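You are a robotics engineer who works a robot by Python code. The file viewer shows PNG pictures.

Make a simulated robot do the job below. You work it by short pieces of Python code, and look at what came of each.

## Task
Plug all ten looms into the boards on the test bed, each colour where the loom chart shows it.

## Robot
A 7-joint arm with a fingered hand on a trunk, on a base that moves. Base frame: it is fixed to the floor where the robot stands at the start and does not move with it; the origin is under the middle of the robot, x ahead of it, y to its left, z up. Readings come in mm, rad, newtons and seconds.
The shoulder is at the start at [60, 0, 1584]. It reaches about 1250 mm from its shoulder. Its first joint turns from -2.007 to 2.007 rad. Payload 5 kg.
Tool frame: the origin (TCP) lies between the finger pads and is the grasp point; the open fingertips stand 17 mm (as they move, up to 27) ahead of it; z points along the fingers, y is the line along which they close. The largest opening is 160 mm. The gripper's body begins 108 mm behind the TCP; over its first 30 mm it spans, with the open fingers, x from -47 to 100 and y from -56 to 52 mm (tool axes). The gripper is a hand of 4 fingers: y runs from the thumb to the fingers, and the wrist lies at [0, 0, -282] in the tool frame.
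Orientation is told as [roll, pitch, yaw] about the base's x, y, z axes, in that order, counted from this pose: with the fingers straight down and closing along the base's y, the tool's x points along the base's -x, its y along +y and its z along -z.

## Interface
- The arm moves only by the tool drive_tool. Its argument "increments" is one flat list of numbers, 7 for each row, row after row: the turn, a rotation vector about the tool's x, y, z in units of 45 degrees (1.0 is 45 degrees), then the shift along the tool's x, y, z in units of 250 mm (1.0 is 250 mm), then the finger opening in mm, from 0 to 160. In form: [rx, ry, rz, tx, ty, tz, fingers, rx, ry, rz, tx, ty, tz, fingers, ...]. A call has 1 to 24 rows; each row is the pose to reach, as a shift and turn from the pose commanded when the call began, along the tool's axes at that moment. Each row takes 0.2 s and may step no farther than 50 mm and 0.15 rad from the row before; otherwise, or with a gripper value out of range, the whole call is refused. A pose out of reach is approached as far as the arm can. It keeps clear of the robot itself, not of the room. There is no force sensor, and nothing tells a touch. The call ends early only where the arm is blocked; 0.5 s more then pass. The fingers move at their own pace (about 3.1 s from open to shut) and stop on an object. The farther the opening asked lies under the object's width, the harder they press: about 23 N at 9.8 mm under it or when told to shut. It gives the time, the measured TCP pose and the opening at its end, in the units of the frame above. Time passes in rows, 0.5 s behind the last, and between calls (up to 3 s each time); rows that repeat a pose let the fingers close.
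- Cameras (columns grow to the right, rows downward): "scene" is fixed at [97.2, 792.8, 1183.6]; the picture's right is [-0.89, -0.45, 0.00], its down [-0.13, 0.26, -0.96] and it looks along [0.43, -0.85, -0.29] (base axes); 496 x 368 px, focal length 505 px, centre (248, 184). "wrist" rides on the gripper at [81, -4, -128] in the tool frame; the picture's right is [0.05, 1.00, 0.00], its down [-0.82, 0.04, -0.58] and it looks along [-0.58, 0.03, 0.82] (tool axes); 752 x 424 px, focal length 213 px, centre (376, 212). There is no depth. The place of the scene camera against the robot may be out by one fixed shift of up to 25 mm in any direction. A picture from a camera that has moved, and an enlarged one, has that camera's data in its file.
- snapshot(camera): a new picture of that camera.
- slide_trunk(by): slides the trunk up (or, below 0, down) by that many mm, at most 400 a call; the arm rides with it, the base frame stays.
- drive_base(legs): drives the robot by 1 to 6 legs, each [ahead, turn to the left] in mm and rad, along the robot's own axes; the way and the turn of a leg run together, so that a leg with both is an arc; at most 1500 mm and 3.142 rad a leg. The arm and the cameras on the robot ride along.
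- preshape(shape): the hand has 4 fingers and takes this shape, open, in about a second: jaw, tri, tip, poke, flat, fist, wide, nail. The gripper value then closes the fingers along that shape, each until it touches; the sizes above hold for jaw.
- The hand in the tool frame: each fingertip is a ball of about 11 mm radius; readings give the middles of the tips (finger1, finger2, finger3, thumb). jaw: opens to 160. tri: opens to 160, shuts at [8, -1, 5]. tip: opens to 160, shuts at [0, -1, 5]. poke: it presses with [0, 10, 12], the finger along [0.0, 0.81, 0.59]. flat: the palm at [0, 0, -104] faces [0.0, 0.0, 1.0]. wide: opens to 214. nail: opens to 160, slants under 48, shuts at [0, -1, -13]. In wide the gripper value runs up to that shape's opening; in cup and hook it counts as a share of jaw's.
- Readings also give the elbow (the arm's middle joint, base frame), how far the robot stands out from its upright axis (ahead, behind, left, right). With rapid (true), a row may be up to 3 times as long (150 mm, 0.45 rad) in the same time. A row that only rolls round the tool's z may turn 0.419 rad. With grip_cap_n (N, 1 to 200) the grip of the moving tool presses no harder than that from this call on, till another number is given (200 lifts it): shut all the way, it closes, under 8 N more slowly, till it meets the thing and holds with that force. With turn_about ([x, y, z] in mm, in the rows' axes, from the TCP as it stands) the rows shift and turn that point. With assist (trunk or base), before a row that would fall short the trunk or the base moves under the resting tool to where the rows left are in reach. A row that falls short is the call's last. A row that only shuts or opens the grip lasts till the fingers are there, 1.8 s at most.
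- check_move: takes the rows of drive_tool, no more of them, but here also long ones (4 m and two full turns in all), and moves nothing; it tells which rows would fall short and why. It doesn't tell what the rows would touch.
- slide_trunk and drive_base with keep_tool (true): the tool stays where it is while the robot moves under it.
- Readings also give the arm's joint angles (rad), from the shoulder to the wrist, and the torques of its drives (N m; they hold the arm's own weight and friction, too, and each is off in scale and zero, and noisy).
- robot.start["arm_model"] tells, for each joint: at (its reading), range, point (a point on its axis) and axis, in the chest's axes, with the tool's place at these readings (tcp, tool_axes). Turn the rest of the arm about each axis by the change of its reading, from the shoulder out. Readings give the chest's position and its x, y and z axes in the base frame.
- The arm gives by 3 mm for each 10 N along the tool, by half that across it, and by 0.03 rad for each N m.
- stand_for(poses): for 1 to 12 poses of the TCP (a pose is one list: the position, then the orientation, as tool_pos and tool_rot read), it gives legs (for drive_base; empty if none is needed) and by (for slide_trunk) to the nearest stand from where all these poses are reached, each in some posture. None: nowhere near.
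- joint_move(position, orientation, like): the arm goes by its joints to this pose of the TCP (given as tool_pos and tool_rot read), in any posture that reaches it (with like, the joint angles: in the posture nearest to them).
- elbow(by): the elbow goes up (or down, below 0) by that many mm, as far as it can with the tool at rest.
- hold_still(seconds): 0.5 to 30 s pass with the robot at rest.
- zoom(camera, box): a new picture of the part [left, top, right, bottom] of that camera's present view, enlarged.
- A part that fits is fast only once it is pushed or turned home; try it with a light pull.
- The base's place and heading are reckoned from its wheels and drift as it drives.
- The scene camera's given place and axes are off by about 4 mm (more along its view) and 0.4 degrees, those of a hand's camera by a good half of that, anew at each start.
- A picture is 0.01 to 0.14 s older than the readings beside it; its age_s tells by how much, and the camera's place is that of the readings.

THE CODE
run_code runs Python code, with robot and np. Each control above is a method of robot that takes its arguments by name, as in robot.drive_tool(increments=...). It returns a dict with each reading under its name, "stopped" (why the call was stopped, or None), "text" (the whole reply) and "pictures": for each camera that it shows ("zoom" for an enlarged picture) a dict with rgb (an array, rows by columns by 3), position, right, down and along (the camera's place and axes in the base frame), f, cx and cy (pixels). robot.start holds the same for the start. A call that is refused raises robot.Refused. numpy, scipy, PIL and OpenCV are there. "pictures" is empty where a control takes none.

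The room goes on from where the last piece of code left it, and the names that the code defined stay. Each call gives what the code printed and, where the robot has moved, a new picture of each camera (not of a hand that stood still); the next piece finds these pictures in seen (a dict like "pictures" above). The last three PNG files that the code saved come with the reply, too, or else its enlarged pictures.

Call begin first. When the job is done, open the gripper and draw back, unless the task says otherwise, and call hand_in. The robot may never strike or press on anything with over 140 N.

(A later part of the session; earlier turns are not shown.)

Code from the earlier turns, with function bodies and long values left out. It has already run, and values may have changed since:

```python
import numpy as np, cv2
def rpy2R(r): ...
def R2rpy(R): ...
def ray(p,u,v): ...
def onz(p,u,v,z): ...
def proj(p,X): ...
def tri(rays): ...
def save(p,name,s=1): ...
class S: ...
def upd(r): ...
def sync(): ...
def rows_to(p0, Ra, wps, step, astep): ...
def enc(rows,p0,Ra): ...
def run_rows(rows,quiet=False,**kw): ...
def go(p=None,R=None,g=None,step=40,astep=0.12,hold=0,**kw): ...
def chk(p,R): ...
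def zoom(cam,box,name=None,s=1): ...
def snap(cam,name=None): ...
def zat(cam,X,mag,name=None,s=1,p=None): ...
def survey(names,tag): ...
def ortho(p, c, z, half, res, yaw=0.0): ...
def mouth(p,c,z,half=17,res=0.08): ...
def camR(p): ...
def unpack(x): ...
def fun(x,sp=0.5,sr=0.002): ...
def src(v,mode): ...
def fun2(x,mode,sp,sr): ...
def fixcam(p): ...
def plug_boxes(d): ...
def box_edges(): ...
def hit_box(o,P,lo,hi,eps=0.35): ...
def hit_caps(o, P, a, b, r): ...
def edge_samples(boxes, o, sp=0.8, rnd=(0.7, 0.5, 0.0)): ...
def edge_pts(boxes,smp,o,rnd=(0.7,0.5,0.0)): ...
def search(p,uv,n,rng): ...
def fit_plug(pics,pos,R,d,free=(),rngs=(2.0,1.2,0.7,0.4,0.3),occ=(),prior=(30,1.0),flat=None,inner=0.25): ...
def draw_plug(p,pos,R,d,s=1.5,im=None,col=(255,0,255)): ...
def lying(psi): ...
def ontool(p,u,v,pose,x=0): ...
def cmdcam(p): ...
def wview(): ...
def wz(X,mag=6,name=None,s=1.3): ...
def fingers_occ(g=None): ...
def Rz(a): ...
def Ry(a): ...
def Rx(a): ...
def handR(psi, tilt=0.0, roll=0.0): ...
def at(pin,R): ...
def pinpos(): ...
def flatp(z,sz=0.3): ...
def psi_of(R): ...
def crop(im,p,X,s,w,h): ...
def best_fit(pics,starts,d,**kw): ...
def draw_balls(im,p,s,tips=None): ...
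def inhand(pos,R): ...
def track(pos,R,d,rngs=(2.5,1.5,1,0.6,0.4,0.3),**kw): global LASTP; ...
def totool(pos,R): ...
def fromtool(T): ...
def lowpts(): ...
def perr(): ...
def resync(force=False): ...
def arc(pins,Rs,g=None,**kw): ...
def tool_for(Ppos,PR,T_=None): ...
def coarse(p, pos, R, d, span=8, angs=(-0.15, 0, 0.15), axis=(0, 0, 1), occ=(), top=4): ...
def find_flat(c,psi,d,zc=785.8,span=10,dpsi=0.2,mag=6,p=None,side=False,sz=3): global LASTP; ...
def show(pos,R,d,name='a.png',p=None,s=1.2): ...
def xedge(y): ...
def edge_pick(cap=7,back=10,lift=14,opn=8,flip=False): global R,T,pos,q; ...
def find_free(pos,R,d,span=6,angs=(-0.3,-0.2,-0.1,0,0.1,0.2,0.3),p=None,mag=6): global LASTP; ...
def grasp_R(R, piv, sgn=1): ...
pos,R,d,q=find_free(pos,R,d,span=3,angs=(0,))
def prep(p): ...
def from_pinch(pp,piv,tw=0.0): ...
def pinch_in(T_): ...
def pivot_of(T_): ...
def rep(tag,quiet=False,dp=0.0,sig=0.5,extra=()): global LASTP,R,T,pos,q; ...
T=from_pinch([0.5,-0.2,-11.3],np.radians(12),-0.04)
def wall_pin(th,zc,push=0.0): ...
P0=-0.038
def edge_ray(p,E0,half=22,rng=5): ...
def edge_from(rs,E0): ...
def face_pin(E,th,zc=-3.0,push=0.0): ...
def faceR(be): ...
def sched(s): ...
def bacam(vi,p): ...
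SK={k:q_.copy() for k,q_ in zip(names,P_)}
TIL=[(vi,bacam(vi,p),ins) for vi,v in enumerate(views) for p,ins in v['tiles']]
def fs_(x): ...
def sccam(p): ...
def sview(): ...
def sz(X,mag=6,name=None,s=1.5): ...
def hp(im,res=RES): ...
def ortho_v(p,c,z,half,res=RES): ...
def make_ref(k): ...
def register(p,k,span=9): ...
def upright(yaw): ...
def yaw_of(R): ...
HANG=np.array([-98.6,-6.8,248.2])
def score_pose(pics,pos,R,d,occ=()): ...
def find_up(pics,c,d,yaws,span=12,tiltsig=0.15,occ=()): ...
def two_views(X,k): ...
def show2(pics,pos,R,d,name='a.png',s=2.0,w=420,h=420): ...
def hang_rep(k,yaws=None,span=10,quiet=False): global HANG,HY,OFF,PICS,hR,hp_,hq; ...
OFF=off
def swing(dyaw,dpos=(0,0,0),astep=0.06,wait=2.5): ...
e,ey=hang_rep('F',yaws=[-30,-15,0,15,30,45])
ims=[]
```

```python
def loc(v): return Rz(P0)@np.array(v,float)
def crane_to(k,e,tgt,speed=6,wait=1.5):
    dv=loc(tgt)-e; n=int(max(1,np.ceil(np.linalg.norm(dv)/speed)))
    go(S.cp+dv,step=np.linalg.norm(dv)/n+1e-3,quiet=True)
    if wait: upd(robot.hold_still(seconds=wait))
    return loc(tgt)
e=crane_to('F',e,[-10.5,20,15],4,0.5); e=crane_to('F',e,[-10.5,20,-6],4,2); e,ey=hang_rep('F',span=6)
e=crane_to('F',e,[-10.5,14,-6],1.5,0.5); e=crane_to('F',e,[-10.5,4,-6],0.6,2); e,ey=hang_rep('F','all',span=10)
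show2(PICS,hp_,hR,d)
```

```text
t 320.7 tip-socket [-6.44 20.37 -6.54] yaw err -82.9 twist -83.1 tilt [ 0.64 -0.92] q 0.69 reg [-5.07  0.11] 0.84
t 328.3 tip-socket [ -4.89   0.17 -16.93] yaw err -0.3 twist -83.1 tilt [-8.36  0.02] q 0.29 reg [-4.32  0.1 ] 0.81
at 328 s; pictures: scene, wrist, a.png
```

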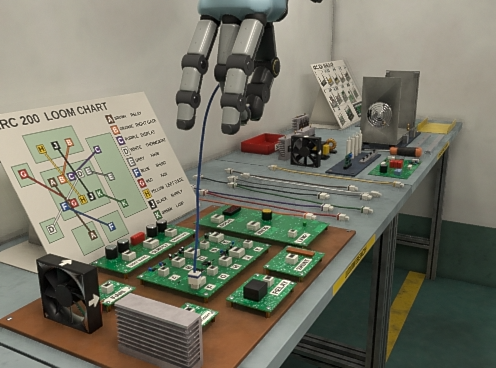

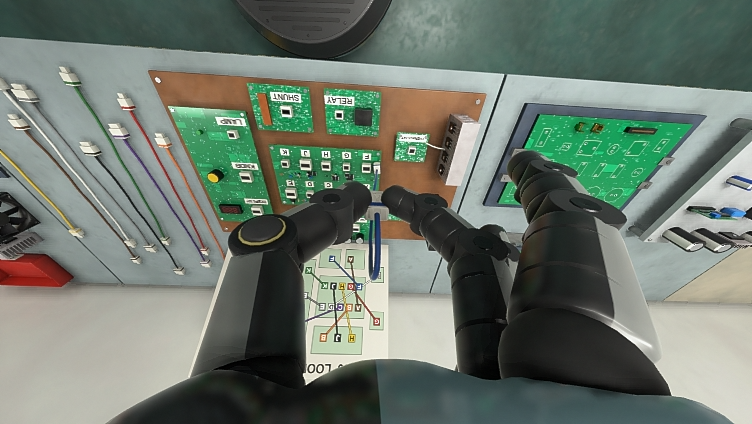

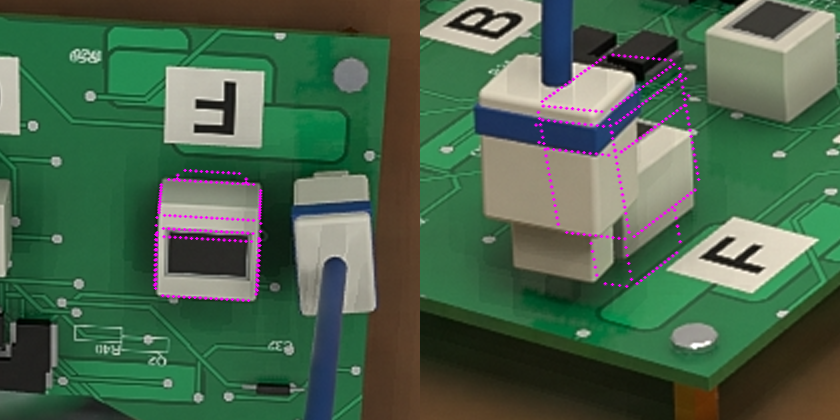

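```python
def refit(k,P_=None,R_=None,span=5,yaws=(0,),quiet=False):
    global hp_,hR,hq,PICS,OFF
    P_=hp_ if P_ is None else P_; R_=hR if R_ is None else R_
    PICS,off,cc=two_views(P_,k)
    if cc>0.4: OFF=off
    hp_,hR,d_,hq=find_up(PICS,P_,d,yaw_of(R_)+np.radians(yaws),span,occ=[(a-OFF,b-OFF,r) for a,b,r in fingers_occ()])
    e=Rz(-P0)@(hp_+8*hR[:,2]-SK[k]); ey=(yaw_of(hR)-P0+np.pi/2)%np.pi-np.pi/2
    if not quiet: print('t',S.r['time'],'tip(local)',e,'yaw err %.1f'%np.degrees(ey),'tilt',np.degrees(hR[:2,2]),'q %.2f'%hq,'hang',S.cR.T@(hp_+OFF-pinpos()))
    return e,ey
refit('F',SK['F']+[-6.4,20,1.5],upright(np.radians(-85)))
for k in range(4):
    go(S.cp+[0,0,2.5],quiet=True,hold=3); refit('F',hp_+[0,-3,2],span=7,yaws=(-15,0,15))
show2(PICS,hp_,hR,d)
```

```text
t 328.3 tip(local) [-7.25 20.19 -6.46] yaw err -82.8 tilt [ 0.61 -0.92] q 0.60 hang [-86.98   6.51 264.6 ]
t 329.2 tip(local) [-7.25 20.2  -6.49] yaw err -82.8 tilt [ 0.68 -0.88] q 0.62 hang [-87.25   5.61 267.13]
t 330.1 tip(local) [-7.25 20.2  -6.5 ] yaw err -82.8 tilt [ 0.66 -0.83] q 0.62 hang [-87.81   6.08 269.64]
t 331.0 tip(local) [-7.21 20.15 -6.52] yaw err -82.6 tilt [ 0.68 -0.88] q 0.62 hang [-87.02   6.14 272.16]
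t 331.9 tip(local) [-7.24 20.18 -6.49] yaw err -82.8 tilt [ 0.63 -0.88] q 0.62 hang [-86.94   5.96 274.63]
at 332 s; pictures: scene, wrist, a.png
```

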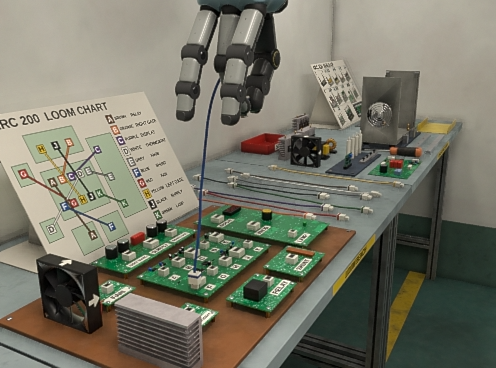

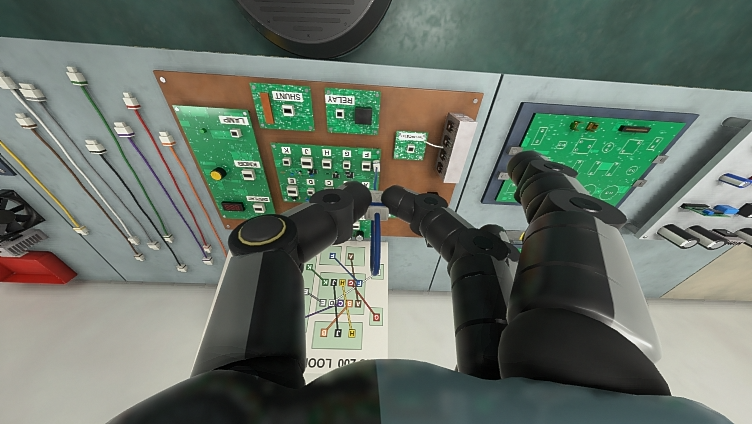

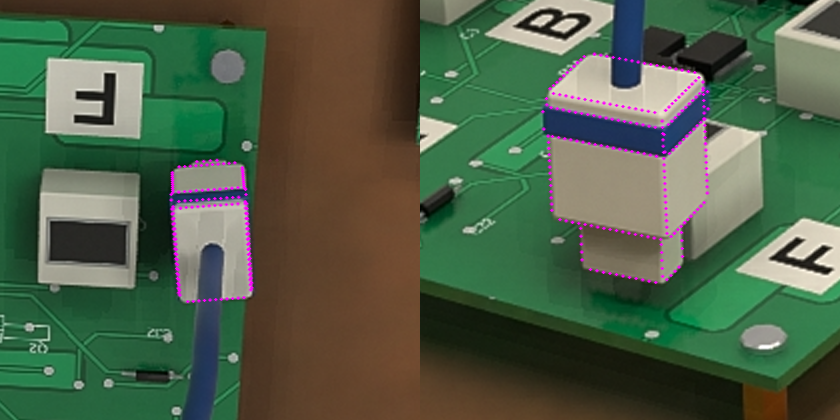

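```python
for k in range(4):
    go(S.cp+[0,0,5],quiet=True,hold=3); e,ey=refit('F',hp_+[0,-3,4],span=14,yaws=(-15,0,15))
    if e[2]>-4: break
show2(PICS,hp_,hR,d); rep('held')
```

```text
t 332.8 tip(local) [-15.64  11.14   8.94] yaw err 85.2 tilt [-0.41  0.63] q 0.49 hang [-78.14  -2.52 264.2 ]
held g 9.0 pin [ 4.93  0.09 -7.62] piv 86.6 wdir [-0.02  1.    0.03] q 0.83 idle [94.5  3.8] [94.1  4.5]
at 334 s; pictures: scene, wrist, a.png
```

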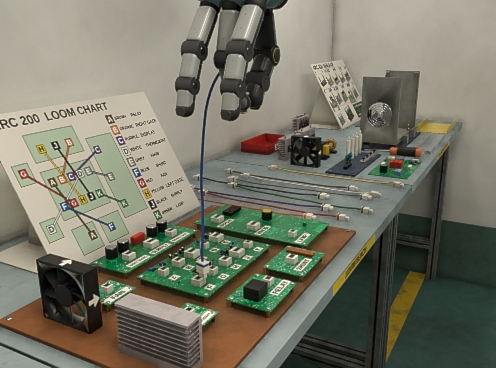

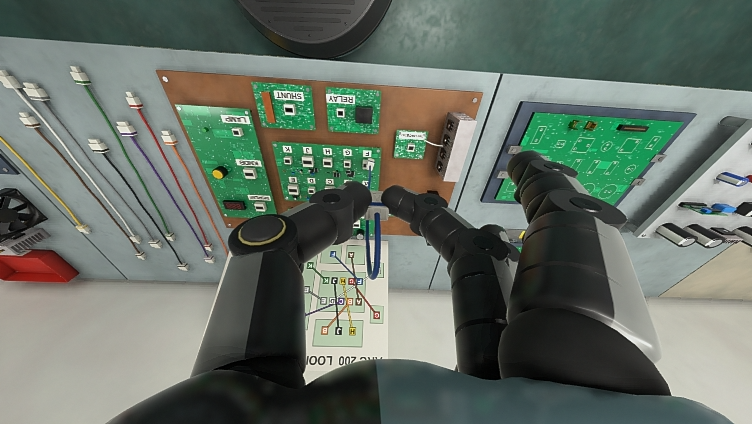

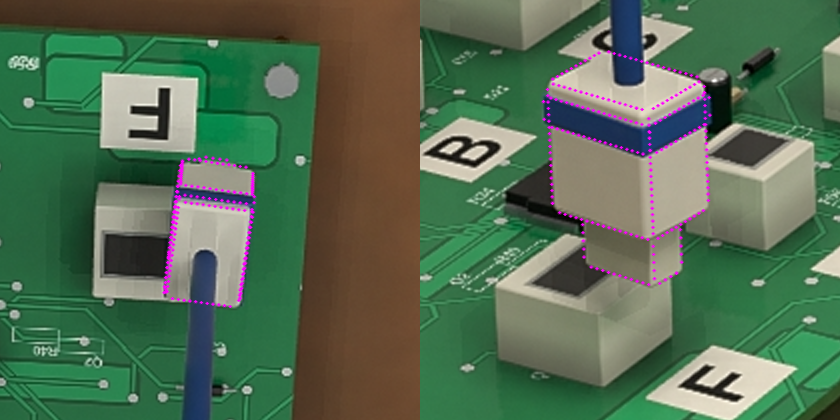

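```python
go(S.cp+[0,0,12],step=3,quiet=True,hold=4); e,ey=refit('F',hp_+[0,0,12],span=14,yaws=(-15,0,15))
for dv,w in [((0,3,0),0),((0,3,0),0),((3,0,0),0),((0,-3,0),3),((0,-3,0),0),((0,0,-3),0)]:
    if w: upd(robot.hold_still(seconds=w)); refit('F',span=8)
    go(S.cp+dv,step=0.6,quiet=True,hold=1); print(dv,end=' '); refit('F',span=8,yaws=(-8,8))
show2(PICS,hp_,hR,d)
```

```text
t 336.2 tip(local) [-14.41   5.95  20.5 ] yaw err 76.7 tilt [ 0.07 -0.51] q 0.58 hang [-79.49  -7.3  264.64]
(0, 3, 0) t 337.5 tip(local) [-14.23   7.3   20.25] yaw err 76.8 tilt [ 0.38 -0.11] q 0.62 hang [-79.95  -9.55 264.89]
(0, 3, 0) t 339.1 tip(local) [-13.92   9.77  20.57] yaw err 77.0 tilt [ 0.74 -1.57] q 0.60 hang [-79.95  -9.68 264.57]
(3, 0, 0) t 340.4 tip(local) [-12.54  11.68  19.77] yaw err 77.1 tilt [-0.09 -0.96] q 0.59 hang [-78.57  -8.47 265.37]
t 343.8 tip(local) [-11.98  11.92  19.79] yaw err 77.2 tilt [ 0.08 -0.82] q 0.60 hang [-79.15  -8.23 265.35]
(0, -3, 0) t 345.1 tip(local) [-12.01  11.98  19.82] yaw err 77.2 tilt [ 0.09 -0.79] q 0.58 hang [-79.8   -5.56 265.32]
(0, -3, 0) t 346.5 tip(local) [-11.94  11.87  19.77] yaw err 77.4 tilt [ 0.12 -0.85] q 0.55 hang [-79.86  -2.29 265.37]
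(0, 0, -3) t 347.8 tip(local) [-11.89  11.76  19.73] yaw err 77.3 tilt [ 0.06 -0.9 ] q 0.53 hang [-79.14  -1.74 262.42]
at 348 s; pictures: scene, wrist, a.png
```

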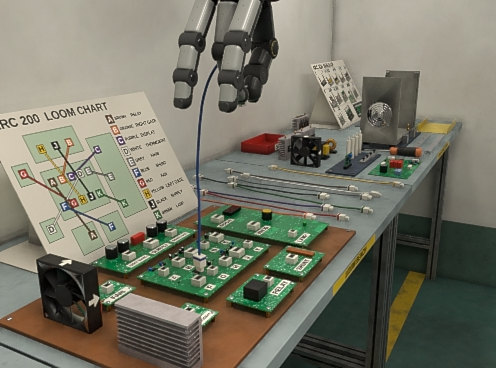

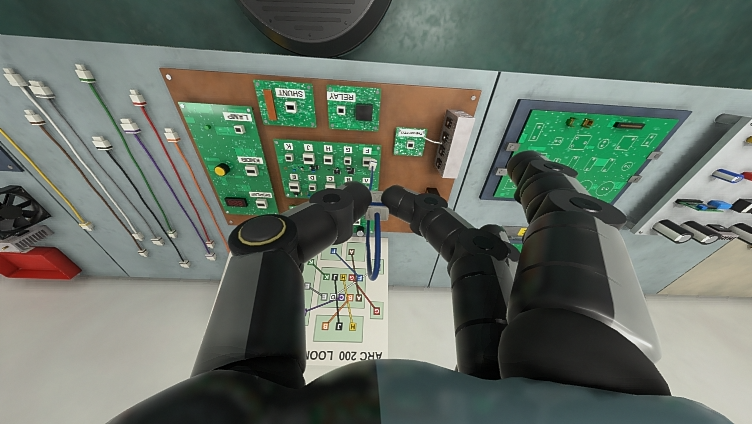

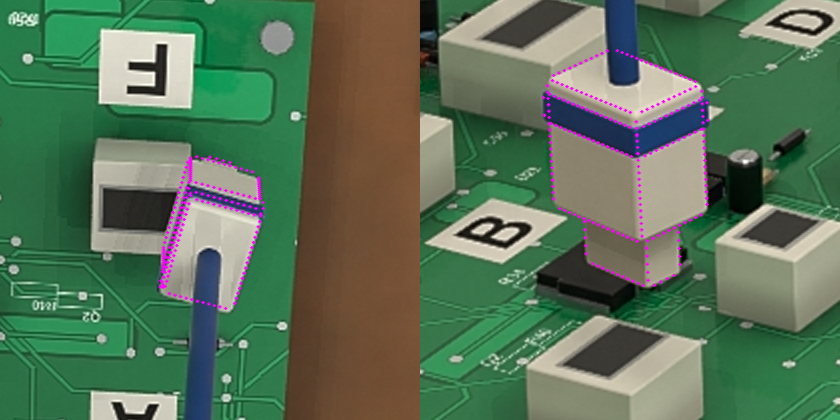

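```python
HANG=np.array([-79.5,-8.5,265.0])
def tip_eq(k): return Rz(-P0)@(pinpos()+S.cR@HANG-OFF+[0,0,-8]-SK[k])
def path(k,pts,**kw):
    # pts: (x,y,z,speed mm per row) for the hanging tip, in the socket's axes
    base=S.cp-loc(tip_eq(k)); rows=[]; pp=S.cp.copy()
    for x,y,z,sp in pts:
        t=base+loc([x,y,z]); n=int(max(1,np.ceil(np.linalg.norm(t-pp)/sp)))
        rows+=[(pp+(t-pp)*(i+1)/n,S.cR,S.cg) for i in range(n)]; pp=t
    return run_rows(rows,quiet=True,**kw)
print(tip_eq('F'))
path('F',[(-12,12,36,4),(-10.5,18,20,3),(-10.5,18,-6,4),(-10.5,12,-6,1.5),(-10.5,0,-6,0.8),(-7.5,0,-6,0.6)])
e,ey=refit('F',SK['F']+[-11,0,2],upright(0),span=8,yaws=np.arange(-75,91,15))
show2(PICS,hp_,hR,d)
```

```text
[-11.52   5.13  17.14]
t 357.5 tip(local) [ -1.85  -0.18 -13.71] yaw err -80.8 tilt [-0.66  4.33] q 0.48 hang [-85.4   -9.71 272.73]
at 358 s; pictures: scene, wrist, a.png
```

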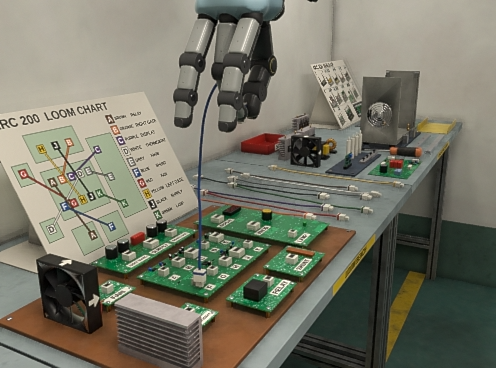

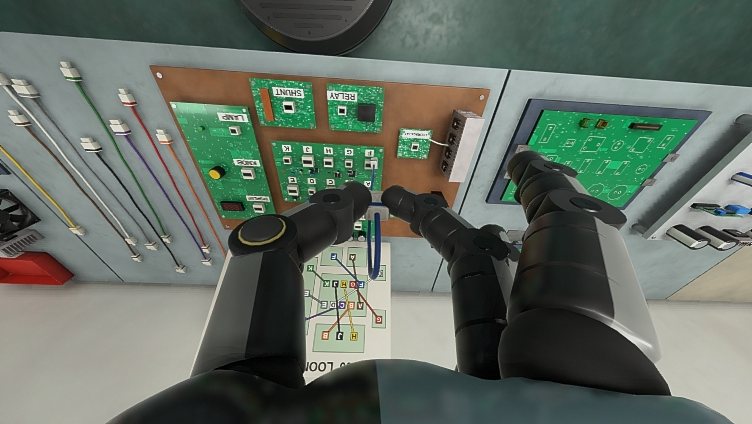

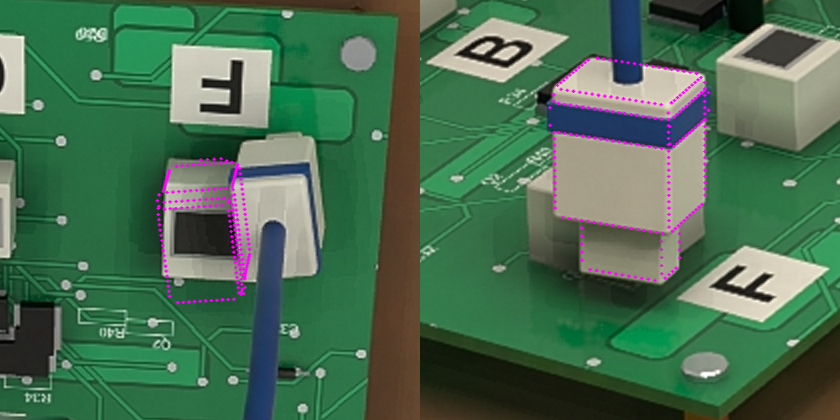

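```python
e,ey=refit('F',SK['F']+[-8,11.5,2],upright(np.pi/2),span=4,yaws=(-10,0,10)); print(tip_eq('F'))
path('F',[(-12.5,0,-5.5,1),(-12,-6,-5.5,0.8),(-9,-3,-5.5,0.8),(-8,0,-5.5,0.6)])
e,ey=refit('F',SK['F']+[-11,3,2],upright(0),span=8,yaws=np.arange(-75,91,15))
show2(PICS,hp_,hR,d)
```

```text
t 357.5 tip(local) [-10.04  11.84  -6.63] yaw err -79.3 tilt [-1.05  5.42] q 0.59 hang [-77.33   2.19 265.67]
[-7.67  0.41 -6.  ]
t 363.5 tip(local) [-11.61   3.15  -7.12] yaw err -1.2 tilt [-2.45 -0.09] q 0.62 hang [-76.78  -5.5  266.62]
at 364 s; pictures: scene, wrist, a.png
```

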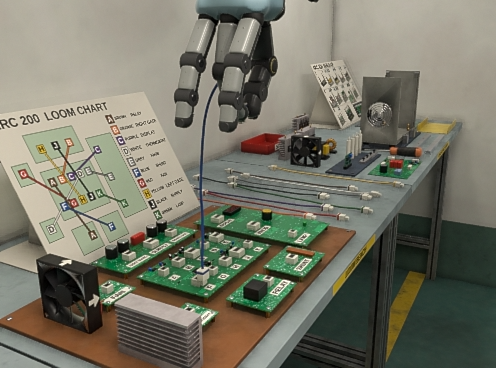

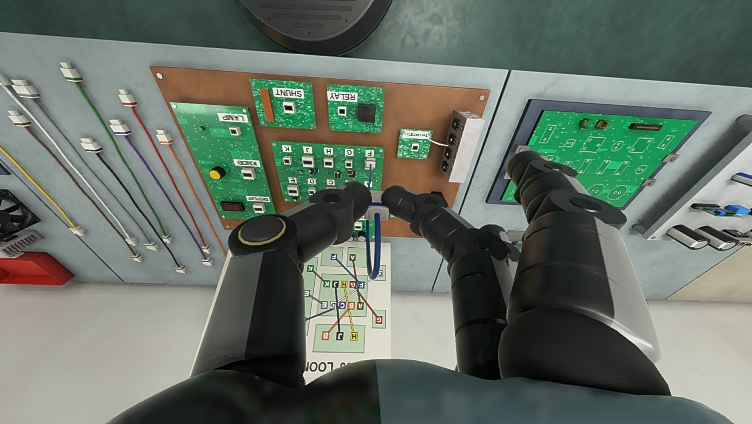

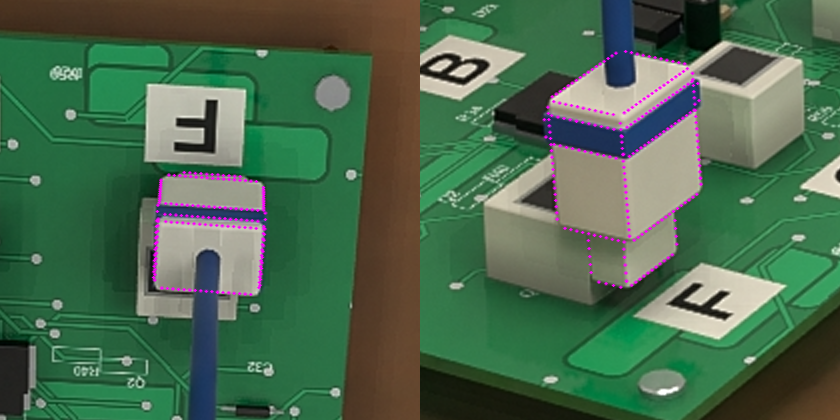

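```python
HANG=np.array([-79.0,-8.0,266.0])
path('F',[(-11.5,0,-5.5,0.8),(-11.5,0,5,2),(0,0,4,0.7)])
E_=[]
for k in range(3):
    e,ey=refit('F',SK['F']+[0,0,12],upright(P0),span=5); E_.append(e-tip_eq('F'))
    go(S.cp+[0,0,0.4*(-1)**k],quiet=True)
print(np.array(E_)); show2(PICS,hp_,hR,d)
```

```text
t 369.8 tip(local) [ 0.01 -0.15  4.22] yaw err -1.5 tilt [-0.28  0.09] q 0.63 hang [-78.59  -7.91 265.78]
t 370.7 tip(local) [ 1.1  -0.28  5.06] yaw err -1.8 tilt [-0.68 -0.14] q 0.63 hang [-79.37  -7.97 265.35]
t 371.5 tip(local) [ 1.98 -0.24  3.93] yaw err -1.0 tilt [ 0.91 -0.29] q 0.63 hang [-80.33  -8.01 266.07]
[[-0.45  0.1   0.22]
 [ 0.28  0.01  0.66]
 [ 1.46 -0.05 -0.07]]
at 372 s; pictures: scene, wrist, a.png
```

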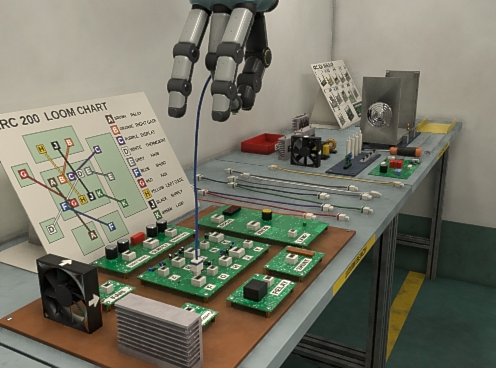

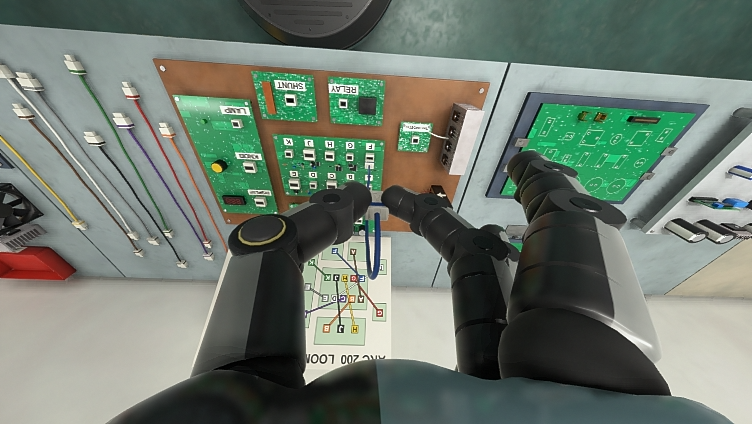

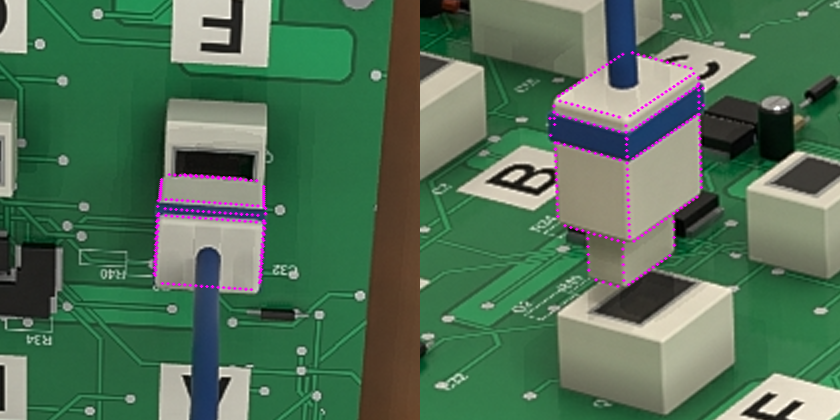

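```python
HANG=np.array([-79.6,-8.0,265.8])
path('F',[(0,0,2,0.6),(0,0,-3,0.5),(0,0,-12,1.0)])
e,ey=refit('F',SK['F']+[0,0,3],upright(P0),span=6); show2(PICS,hp_,hR,d)
```

```text
t 377.4 tip(local) [-2.    0.34 -7.47] yaw err 0.5 tilt [5.79 1.45] q 0.29 hang [-76.51  -8.05 261.31]
at 378 s; pictures: scene, wrist, a.png
```

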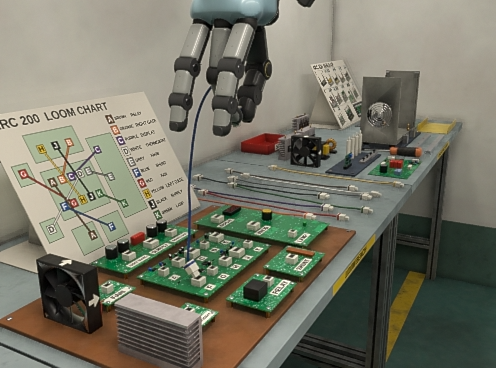

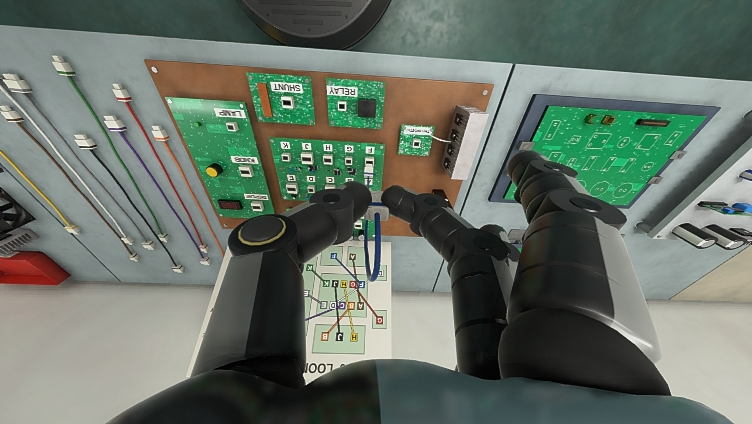

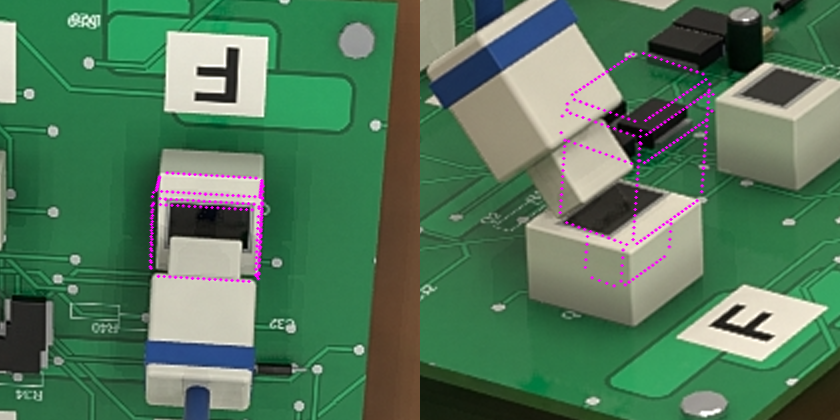

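```python
path('F',[(0,0,-3,1.5),(0,0,4,0.8),(-0.5,0,3,0.3)])
for k in range(2):
    e,ey=refit('F',SK['F']+[0,0,11],upright(P0),span=5,yaws=(-12,0,12)); print('   eq',tip_eq('F'))
    go(S.cp+[0,0,-0.6],quiet=True)
show2(PICS,hp_,hR,d)
```

```text
t 382.0 tip(local) [ 0.56 -0.2   3.28] yaw err -2.0 tilt [ 0.64 -0.42] q 0.60 hang [-80.9   -8.24 265.52]
   eq [-0.83  0.1   3.  ]
t 383.0 tip(local) [ 0.41 -0.07  3.29] yaw err -1.7 tilt [ 0.41 -0.22] q 0.61 hang [-80.54  -8.13 264.91]
   eq [-0.59  0.09  2.4 ]
at 384 s; pictures: scene, wrist, a.png
```

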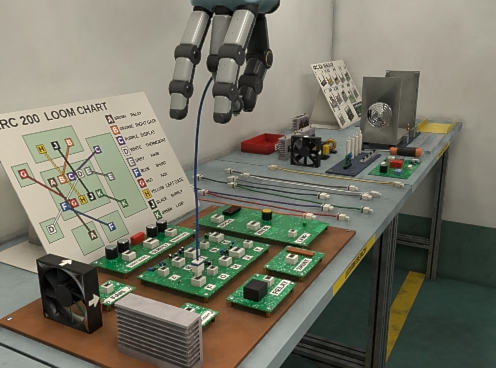

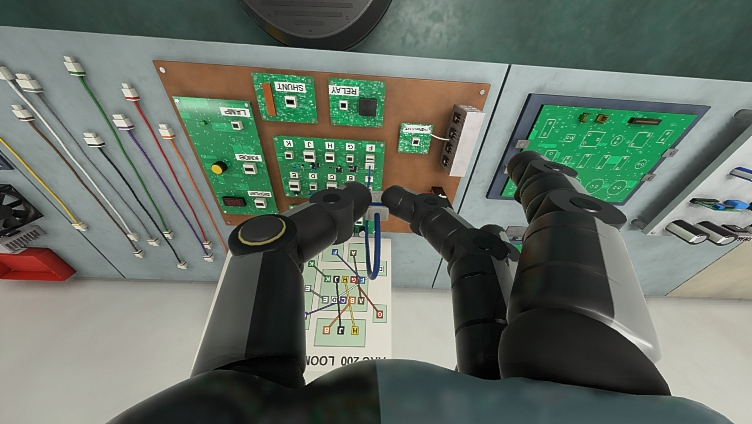

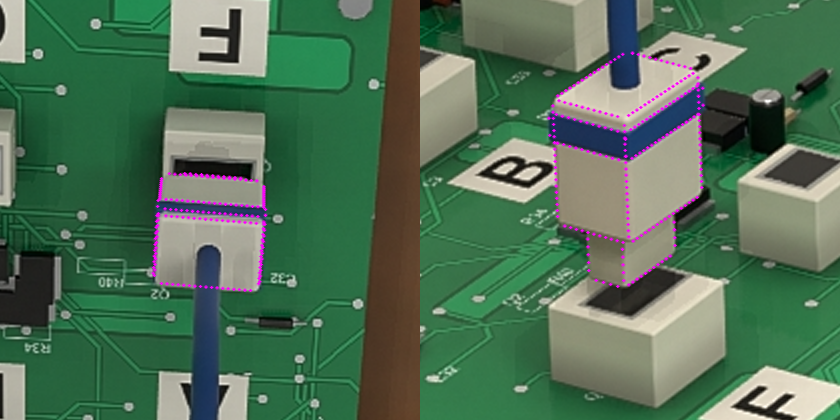

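```python
go(S.cp+[-0.6,0,0],quiet=True)
for k in range(4):
    go(S.cp+[0,0,-1.5],step=0.75,quiet=True)
    e,ey=refit('F',hp_+[0,0,-1],upright(P0),span=3); print('   eq',tip_eq('F'))
show2(PICS,hp_,hR,d)
```

```text
t 384.5 tip(local) [ 0.33 -0.07  3.33] yaw err -1.7 tilt [ 0.39 -0.34] q 0.60 hang [-81.32  -7.69 262.77]
   eq [-1.44 -0.34  0.3 ]
t 385.2 tip(local) [ 0.32 -0.05  3.34] yaw err -1.6 tilt [ 0.35 -0.31] q 0.62 hang [-81.16  -7.85 261.26]
   eq [-1.3  -0.16 -1.2 ]
t 385.9 tip(local) [ 0.33 -0.06  3.36] yaw err -1.8 tilt [ 0.45 -0.4 ] q 0.61 hang [-81.32  -7.72 259.74]
   eq [-1.45 -0.3  -2.7 ]
t 386.5 tip(local) [ 0.34 -0.09  3.33] yaw err -1.7 tilt [ 0.34 -0.35] q 0.62 hang [-81.38  -7.73 258.27]
   eq [-1.49 -0.32 -4.2 ]
at 387 s; pictures: scene, wrist, a.png
```

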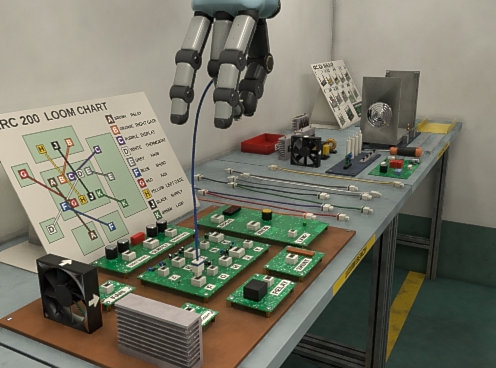

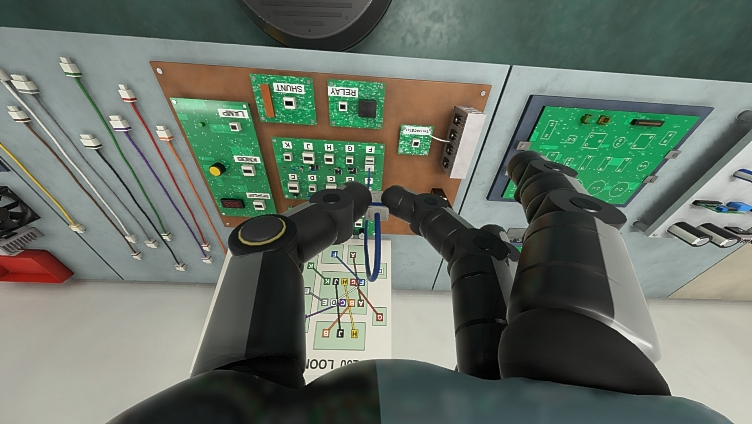

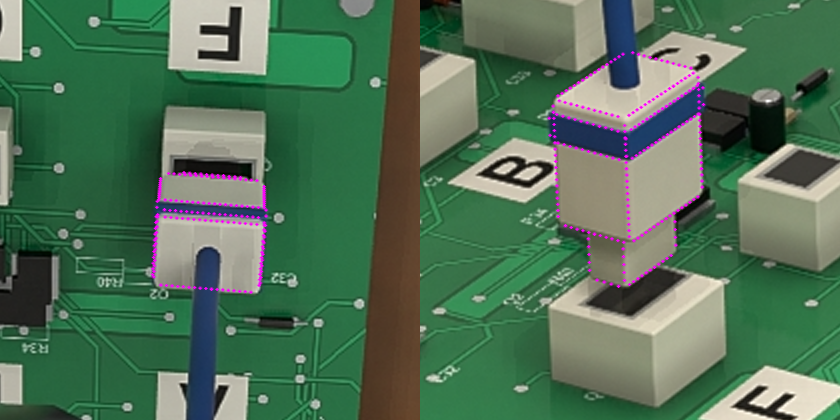

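```python
for k in range(6):
    go(S.cp+[0,0,-2],step=1,quiet=True,hold=1)
    e,ey=refit('F',hp_+[0,0,-3],upright(P0),span=8); print('   eq',tip_eq('F'))
    if e[2]<2.5: break
show2(PICS,hp_,hR,d)
```

```text
t 387.2 tip(local) [-1.01  0.39  3.05] yaw err -0.5 tilt [-3.26  8.1 ] q 0.51 hang [-80.3   -8.66 256.64]
   eq [-1.21 -0.07 -6.2 ]
t 389.0 tip(local) [-8.9  -0.03  7.56] yaw err -0.5 tilt [0.38 1.43] q 0.26 hang [-71.6   -8.16 250.04]
   eq [-0.94 -0.04 -8.2 ]
t 389.8 tip(local) [-12.75   2.99   8.91] yaw err 13.3 tilt [-1.73  6.42] q 0.17 hang [-69.08  -5.51 246.75]
   eq [ -1.94  -0.36 -10.2 ]
t 390.7 tip(local) [-13.15   2.66   8.69] yaw err 10.9 tilt [-3.5   8.15] q 0.16 hang [-68.77  -6.19 245.  ]
   eq [ -1.77  -0.24 -12.2 ]
t 391.4 tip(local) [-15.16   0.45  11.22] yaw err 2.3 tilt [-6.54 -1.87] q 0.25 hang [-66.69  -7.25 240.43]
   eq [ -1.34   0.03 -14.2 ]
t 392.3 tip(local) [-14.22   0.06  11.12] yaw err 0.5 tilt [-4.44 -2.8 ] q 0.22 hang [-67.27  -7.67 238.52]
   eq [ -1.29   0.19 -16.2 ]
at 392 s; pictures: scene, wrist, a.png
```

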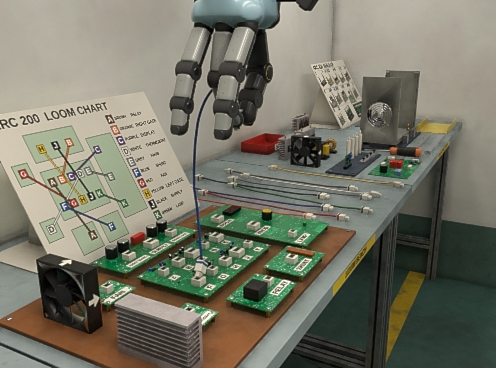

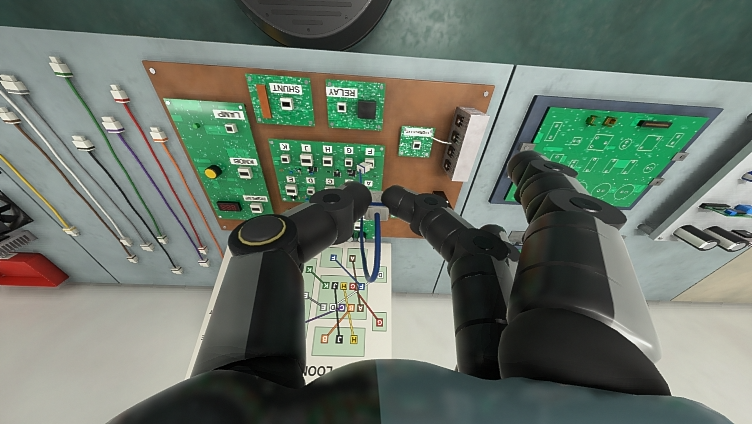

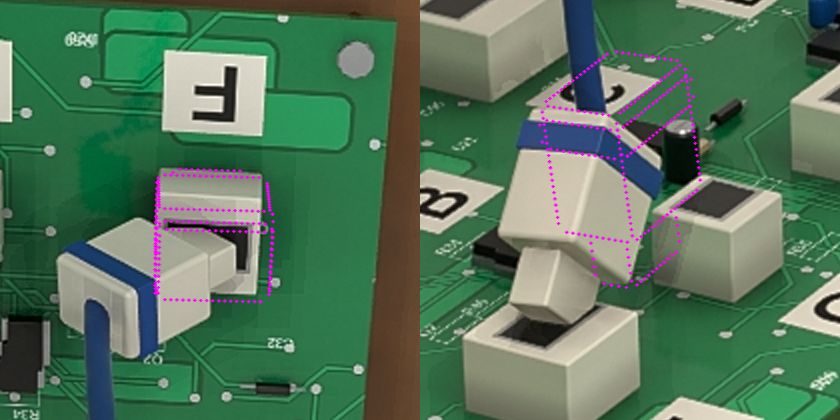

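```python
pw,ps_=PICS
def px(p,u,v,X,s=2.0,w=420,h=420,k=0):
    u0,v0=(proj(p,X)*s).astype(int);H,W=np.array(p['rgb'].shape[:2])*s
    u0=min(max(0,u0-w//2),max(0,W-w));v0=min(max(0,v0-h//2),max(0,H-h)); return (u-k*w+u0)/s,(v+v0)/s
top,res=tri([ray(pw,*px(pw,97,309,hp_)),ray(ps_,*px(ps_,592,113,hp_,k=1))]); print(top-SK['F'],res)
st=[]
for tipc in ([0,1,3],[1,0,5],[-1,2,2]):
    n=SK['F']+tipc-top; n/=np.linalg.norm(n)
    for a in np.radians(np.arange(0,180,15)):
        x=np.cross([0,1,0],n);x/=np.linalg.norm(x);R_=np.stack([x,np.cross(n,x),n],1)@Rz(a); st.append((score_pose(PICS,top+18*n,R_,d),top+18*n,R_))
st.sort(key=lambda s:-s[0])
P_,R_,_,q_=best_fit(PICS,[s[1:] for s in st[:6]],d,rngs=(2,1.5,1,0.7,0.5,0.4))
print(q_,R_[:,2],[Rz(-P0)@(P_+R_@[a*2.9,b*5.8,8]-SK['F']) for a in(-1,1) for b in(-1,1)])
show2(PICS,P_,R_,d)
```

```text
[  2.   -16.18  22.01] [0.5464122408991944, 0.5464122408990334]
0.6196716138294764 [-0.1   0.7  -0.71] [array([ 1.9 , -3.22, -2.15]), array([2.54, 5.13, 5.87]), array([-3.84, -3.51, -1.4 ]), array([-3.2 ,  4.85,  6.62])]
at 392 s; pictures: a.png
```

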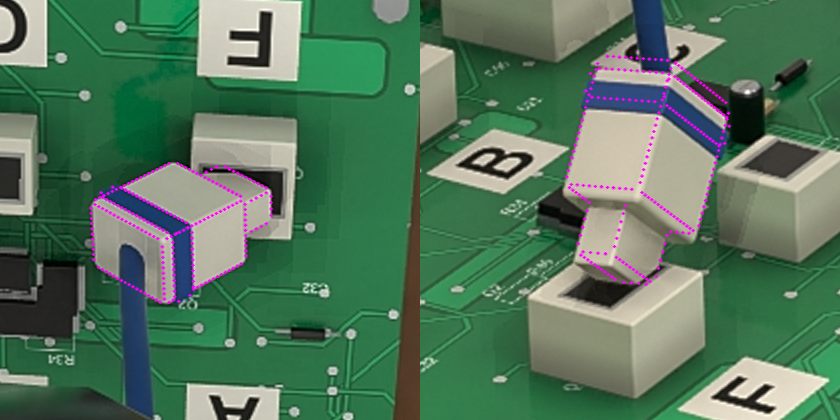

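```python
go(S.cp+[0,0,25],step=4,quiet=True); go(S.cp+[0,0,40],step=8,quiet=True); rep('held')
print(S.r['text'])
pp=np.array([420,70,1140.])
for dirn in (1,-1):
    rows=[(at(pp,handR(np.pi+P0+dirn*a,0,0)),handR(np.pi+P0+dirn*a,0,0),0) for a in (0,1.0,2.0,2.6,3.1)]
    print(dirn,robot.check_move(increments=enc(rows,S.cp,S.cR))['text'][:600])
```

```text
held g 9.0 pin [ 4.97  0.06 -7.66] piv 86.1 wdir [-0.01  1.    0.03] q 0.79 idle [94.5  3.8] [94.1  4.5]
time: 395.8
tool_pos: [400.2, 217.3, 1139.6]
tool_rot: [0.005, -0.008, -0.033]
grip_width: 9.0
shape: tip
fingertips: [[31.0, 94.5, 3.8], [0.2, 13.5, 4.8], [-29.5, 94.1, 4.5], [-0.2, -16.3, 4.4]]
joint angles: [0.476, 1.559, 1.07, 2.37, -1.944, 1.222, 0.422]
joint torques: [-0.06, -30.59, 14.85, 5.54, -0.48, -0.45, 0.73]
elbow: [524.2, -194.9, 1595.0]
joints allow a turn about the tool's z of: [1.745, -4.887]
trunk travel left (down, up): [-967.0, 23.0]
robot x, y, heading: [0.2, 0.7, -0.003]
stands out: [606.0, 310.0, 350.0, 350.0]
chest position: [-1.3, 0.7, 1608.1]
chest axes: [[1.0, 0.0, -0.0001], [0.0, 1.0, 0.0001], [0.0001, -0.0001, 1.0]]
1 every row is in reach
fingertips at the last pose, as now bent (base frame): [[442.0, -27.0, 1142.0], [419.0, 57.0, 1141.0], [383.0, -22.0, 1141.0], [422.0, 86.0, 1142.0]]
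-1 every row is in reach
fingertips at the last pose, as now bent (base frame): [[450.0, -24.0, 1142.0], [420.0, 57.0, 1141.0], [390.0, -24.0, 1141.0], [420.0, 86.0, 1142.0]]
at 396 s; pictures: scene, wrist, 572_zoom.png
```

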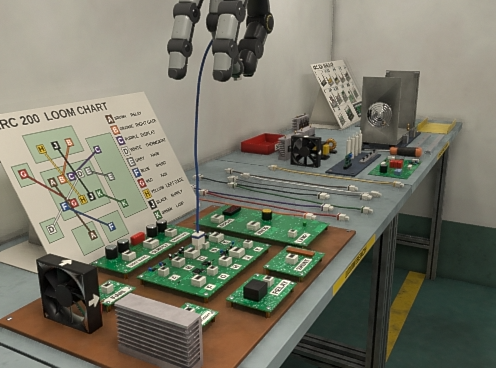

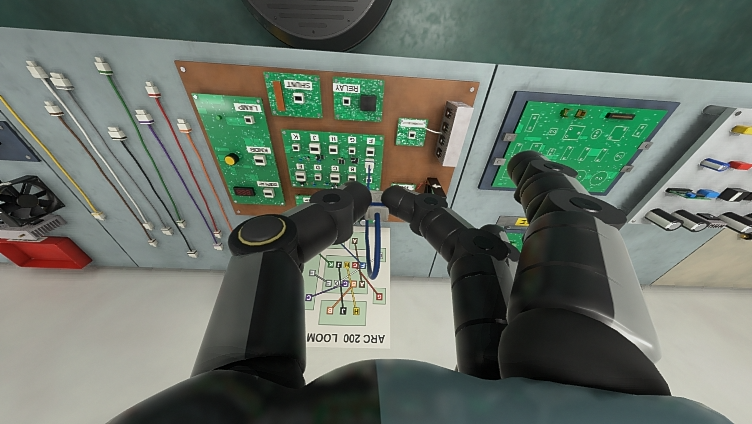

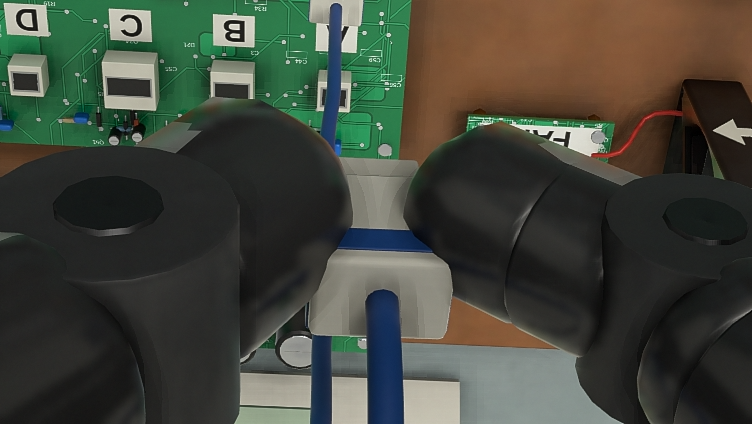

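```python
go(at(pp,S.cR),step=15,quiet=True)
for a in (1.57,3.1416):
    Rh=handR(np.pi+P0+a,0,0); r=go(at(pp,Rh),Rh,astep=0.1,quiet=True); print(r['joint angles'],r['stopped'])
go(at([335,70,1130],Rh),Rh,step=15,hold=4,quiet=True)
go(at([335,70,960],Rh),Rh,step=15,quiet=True); rep('mid')
def sockR(k,T_=None):
    # plug orientation in socket k nearest to the present one
    T_=T if T_ is None else T_; Rn=S.cR@T_[1]
    return max([upright(P0),upright(P0+np.pi)],key=lambda R_:np.trace(R_.T@Rn))
OFF=np.zeros(3)
tp,tR=tool_for(SK['SHUNT']+[0,0,8+30],sockR('SHUNT'))
go(tp+[-15,0,40],tR,step=12,quiet=True); go(tp,tR,step=8,hold=2); rep('hover'); print(S.r['joint angles'])
pw,off,cc=register(wz(SK['SHUNT'],5),'SHUNT'); print(off,cc)
ps_=sz(pos,6)
save(np.hstack([crop(draw_plug(LASTP,pos,R,d,1.3),LASTP,pos,1.3,600,550),cv2.resize(draw_plug(ps_,pos-off,R,d,1.5),None,fx=1,fy=1)[:550]]),'a.png')
```

```text
[0.606, 1.203, 0.782, 2.447, -1.979, 0.796, -1.239] None
[0.304, 1.005, 0.48, 2.445, -2.115, 0.466, -2.536] None
mid g 9.0 pin [ 5.07 -0.07 -7.8 ] piv 85.1 wdir [ 0.02  1.   -0.02] q 0.77 idle [94.5  3.8] [94.1  4.5]
t 416.5 pos [408.1  71.3 864.6] err [20.1   0.97  2.66] rpy [-0.022, -0.087, 3.078] g 9.0
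hover g 9.0 pin [ 5.15 -0.04 -7.89] piv 85.1 wdir [ 0.02  1.   -0.02] q 0.77 idle [94.5  3.8] [94.1  4.5]
[0.267, 1.595, 0.335, 1.986, -2.354, 0.473, -2.48]
[-6.87  8.54  0.  ] 0.09553223103284836
at 417 s; pictures: scene, wrist, a.png
```

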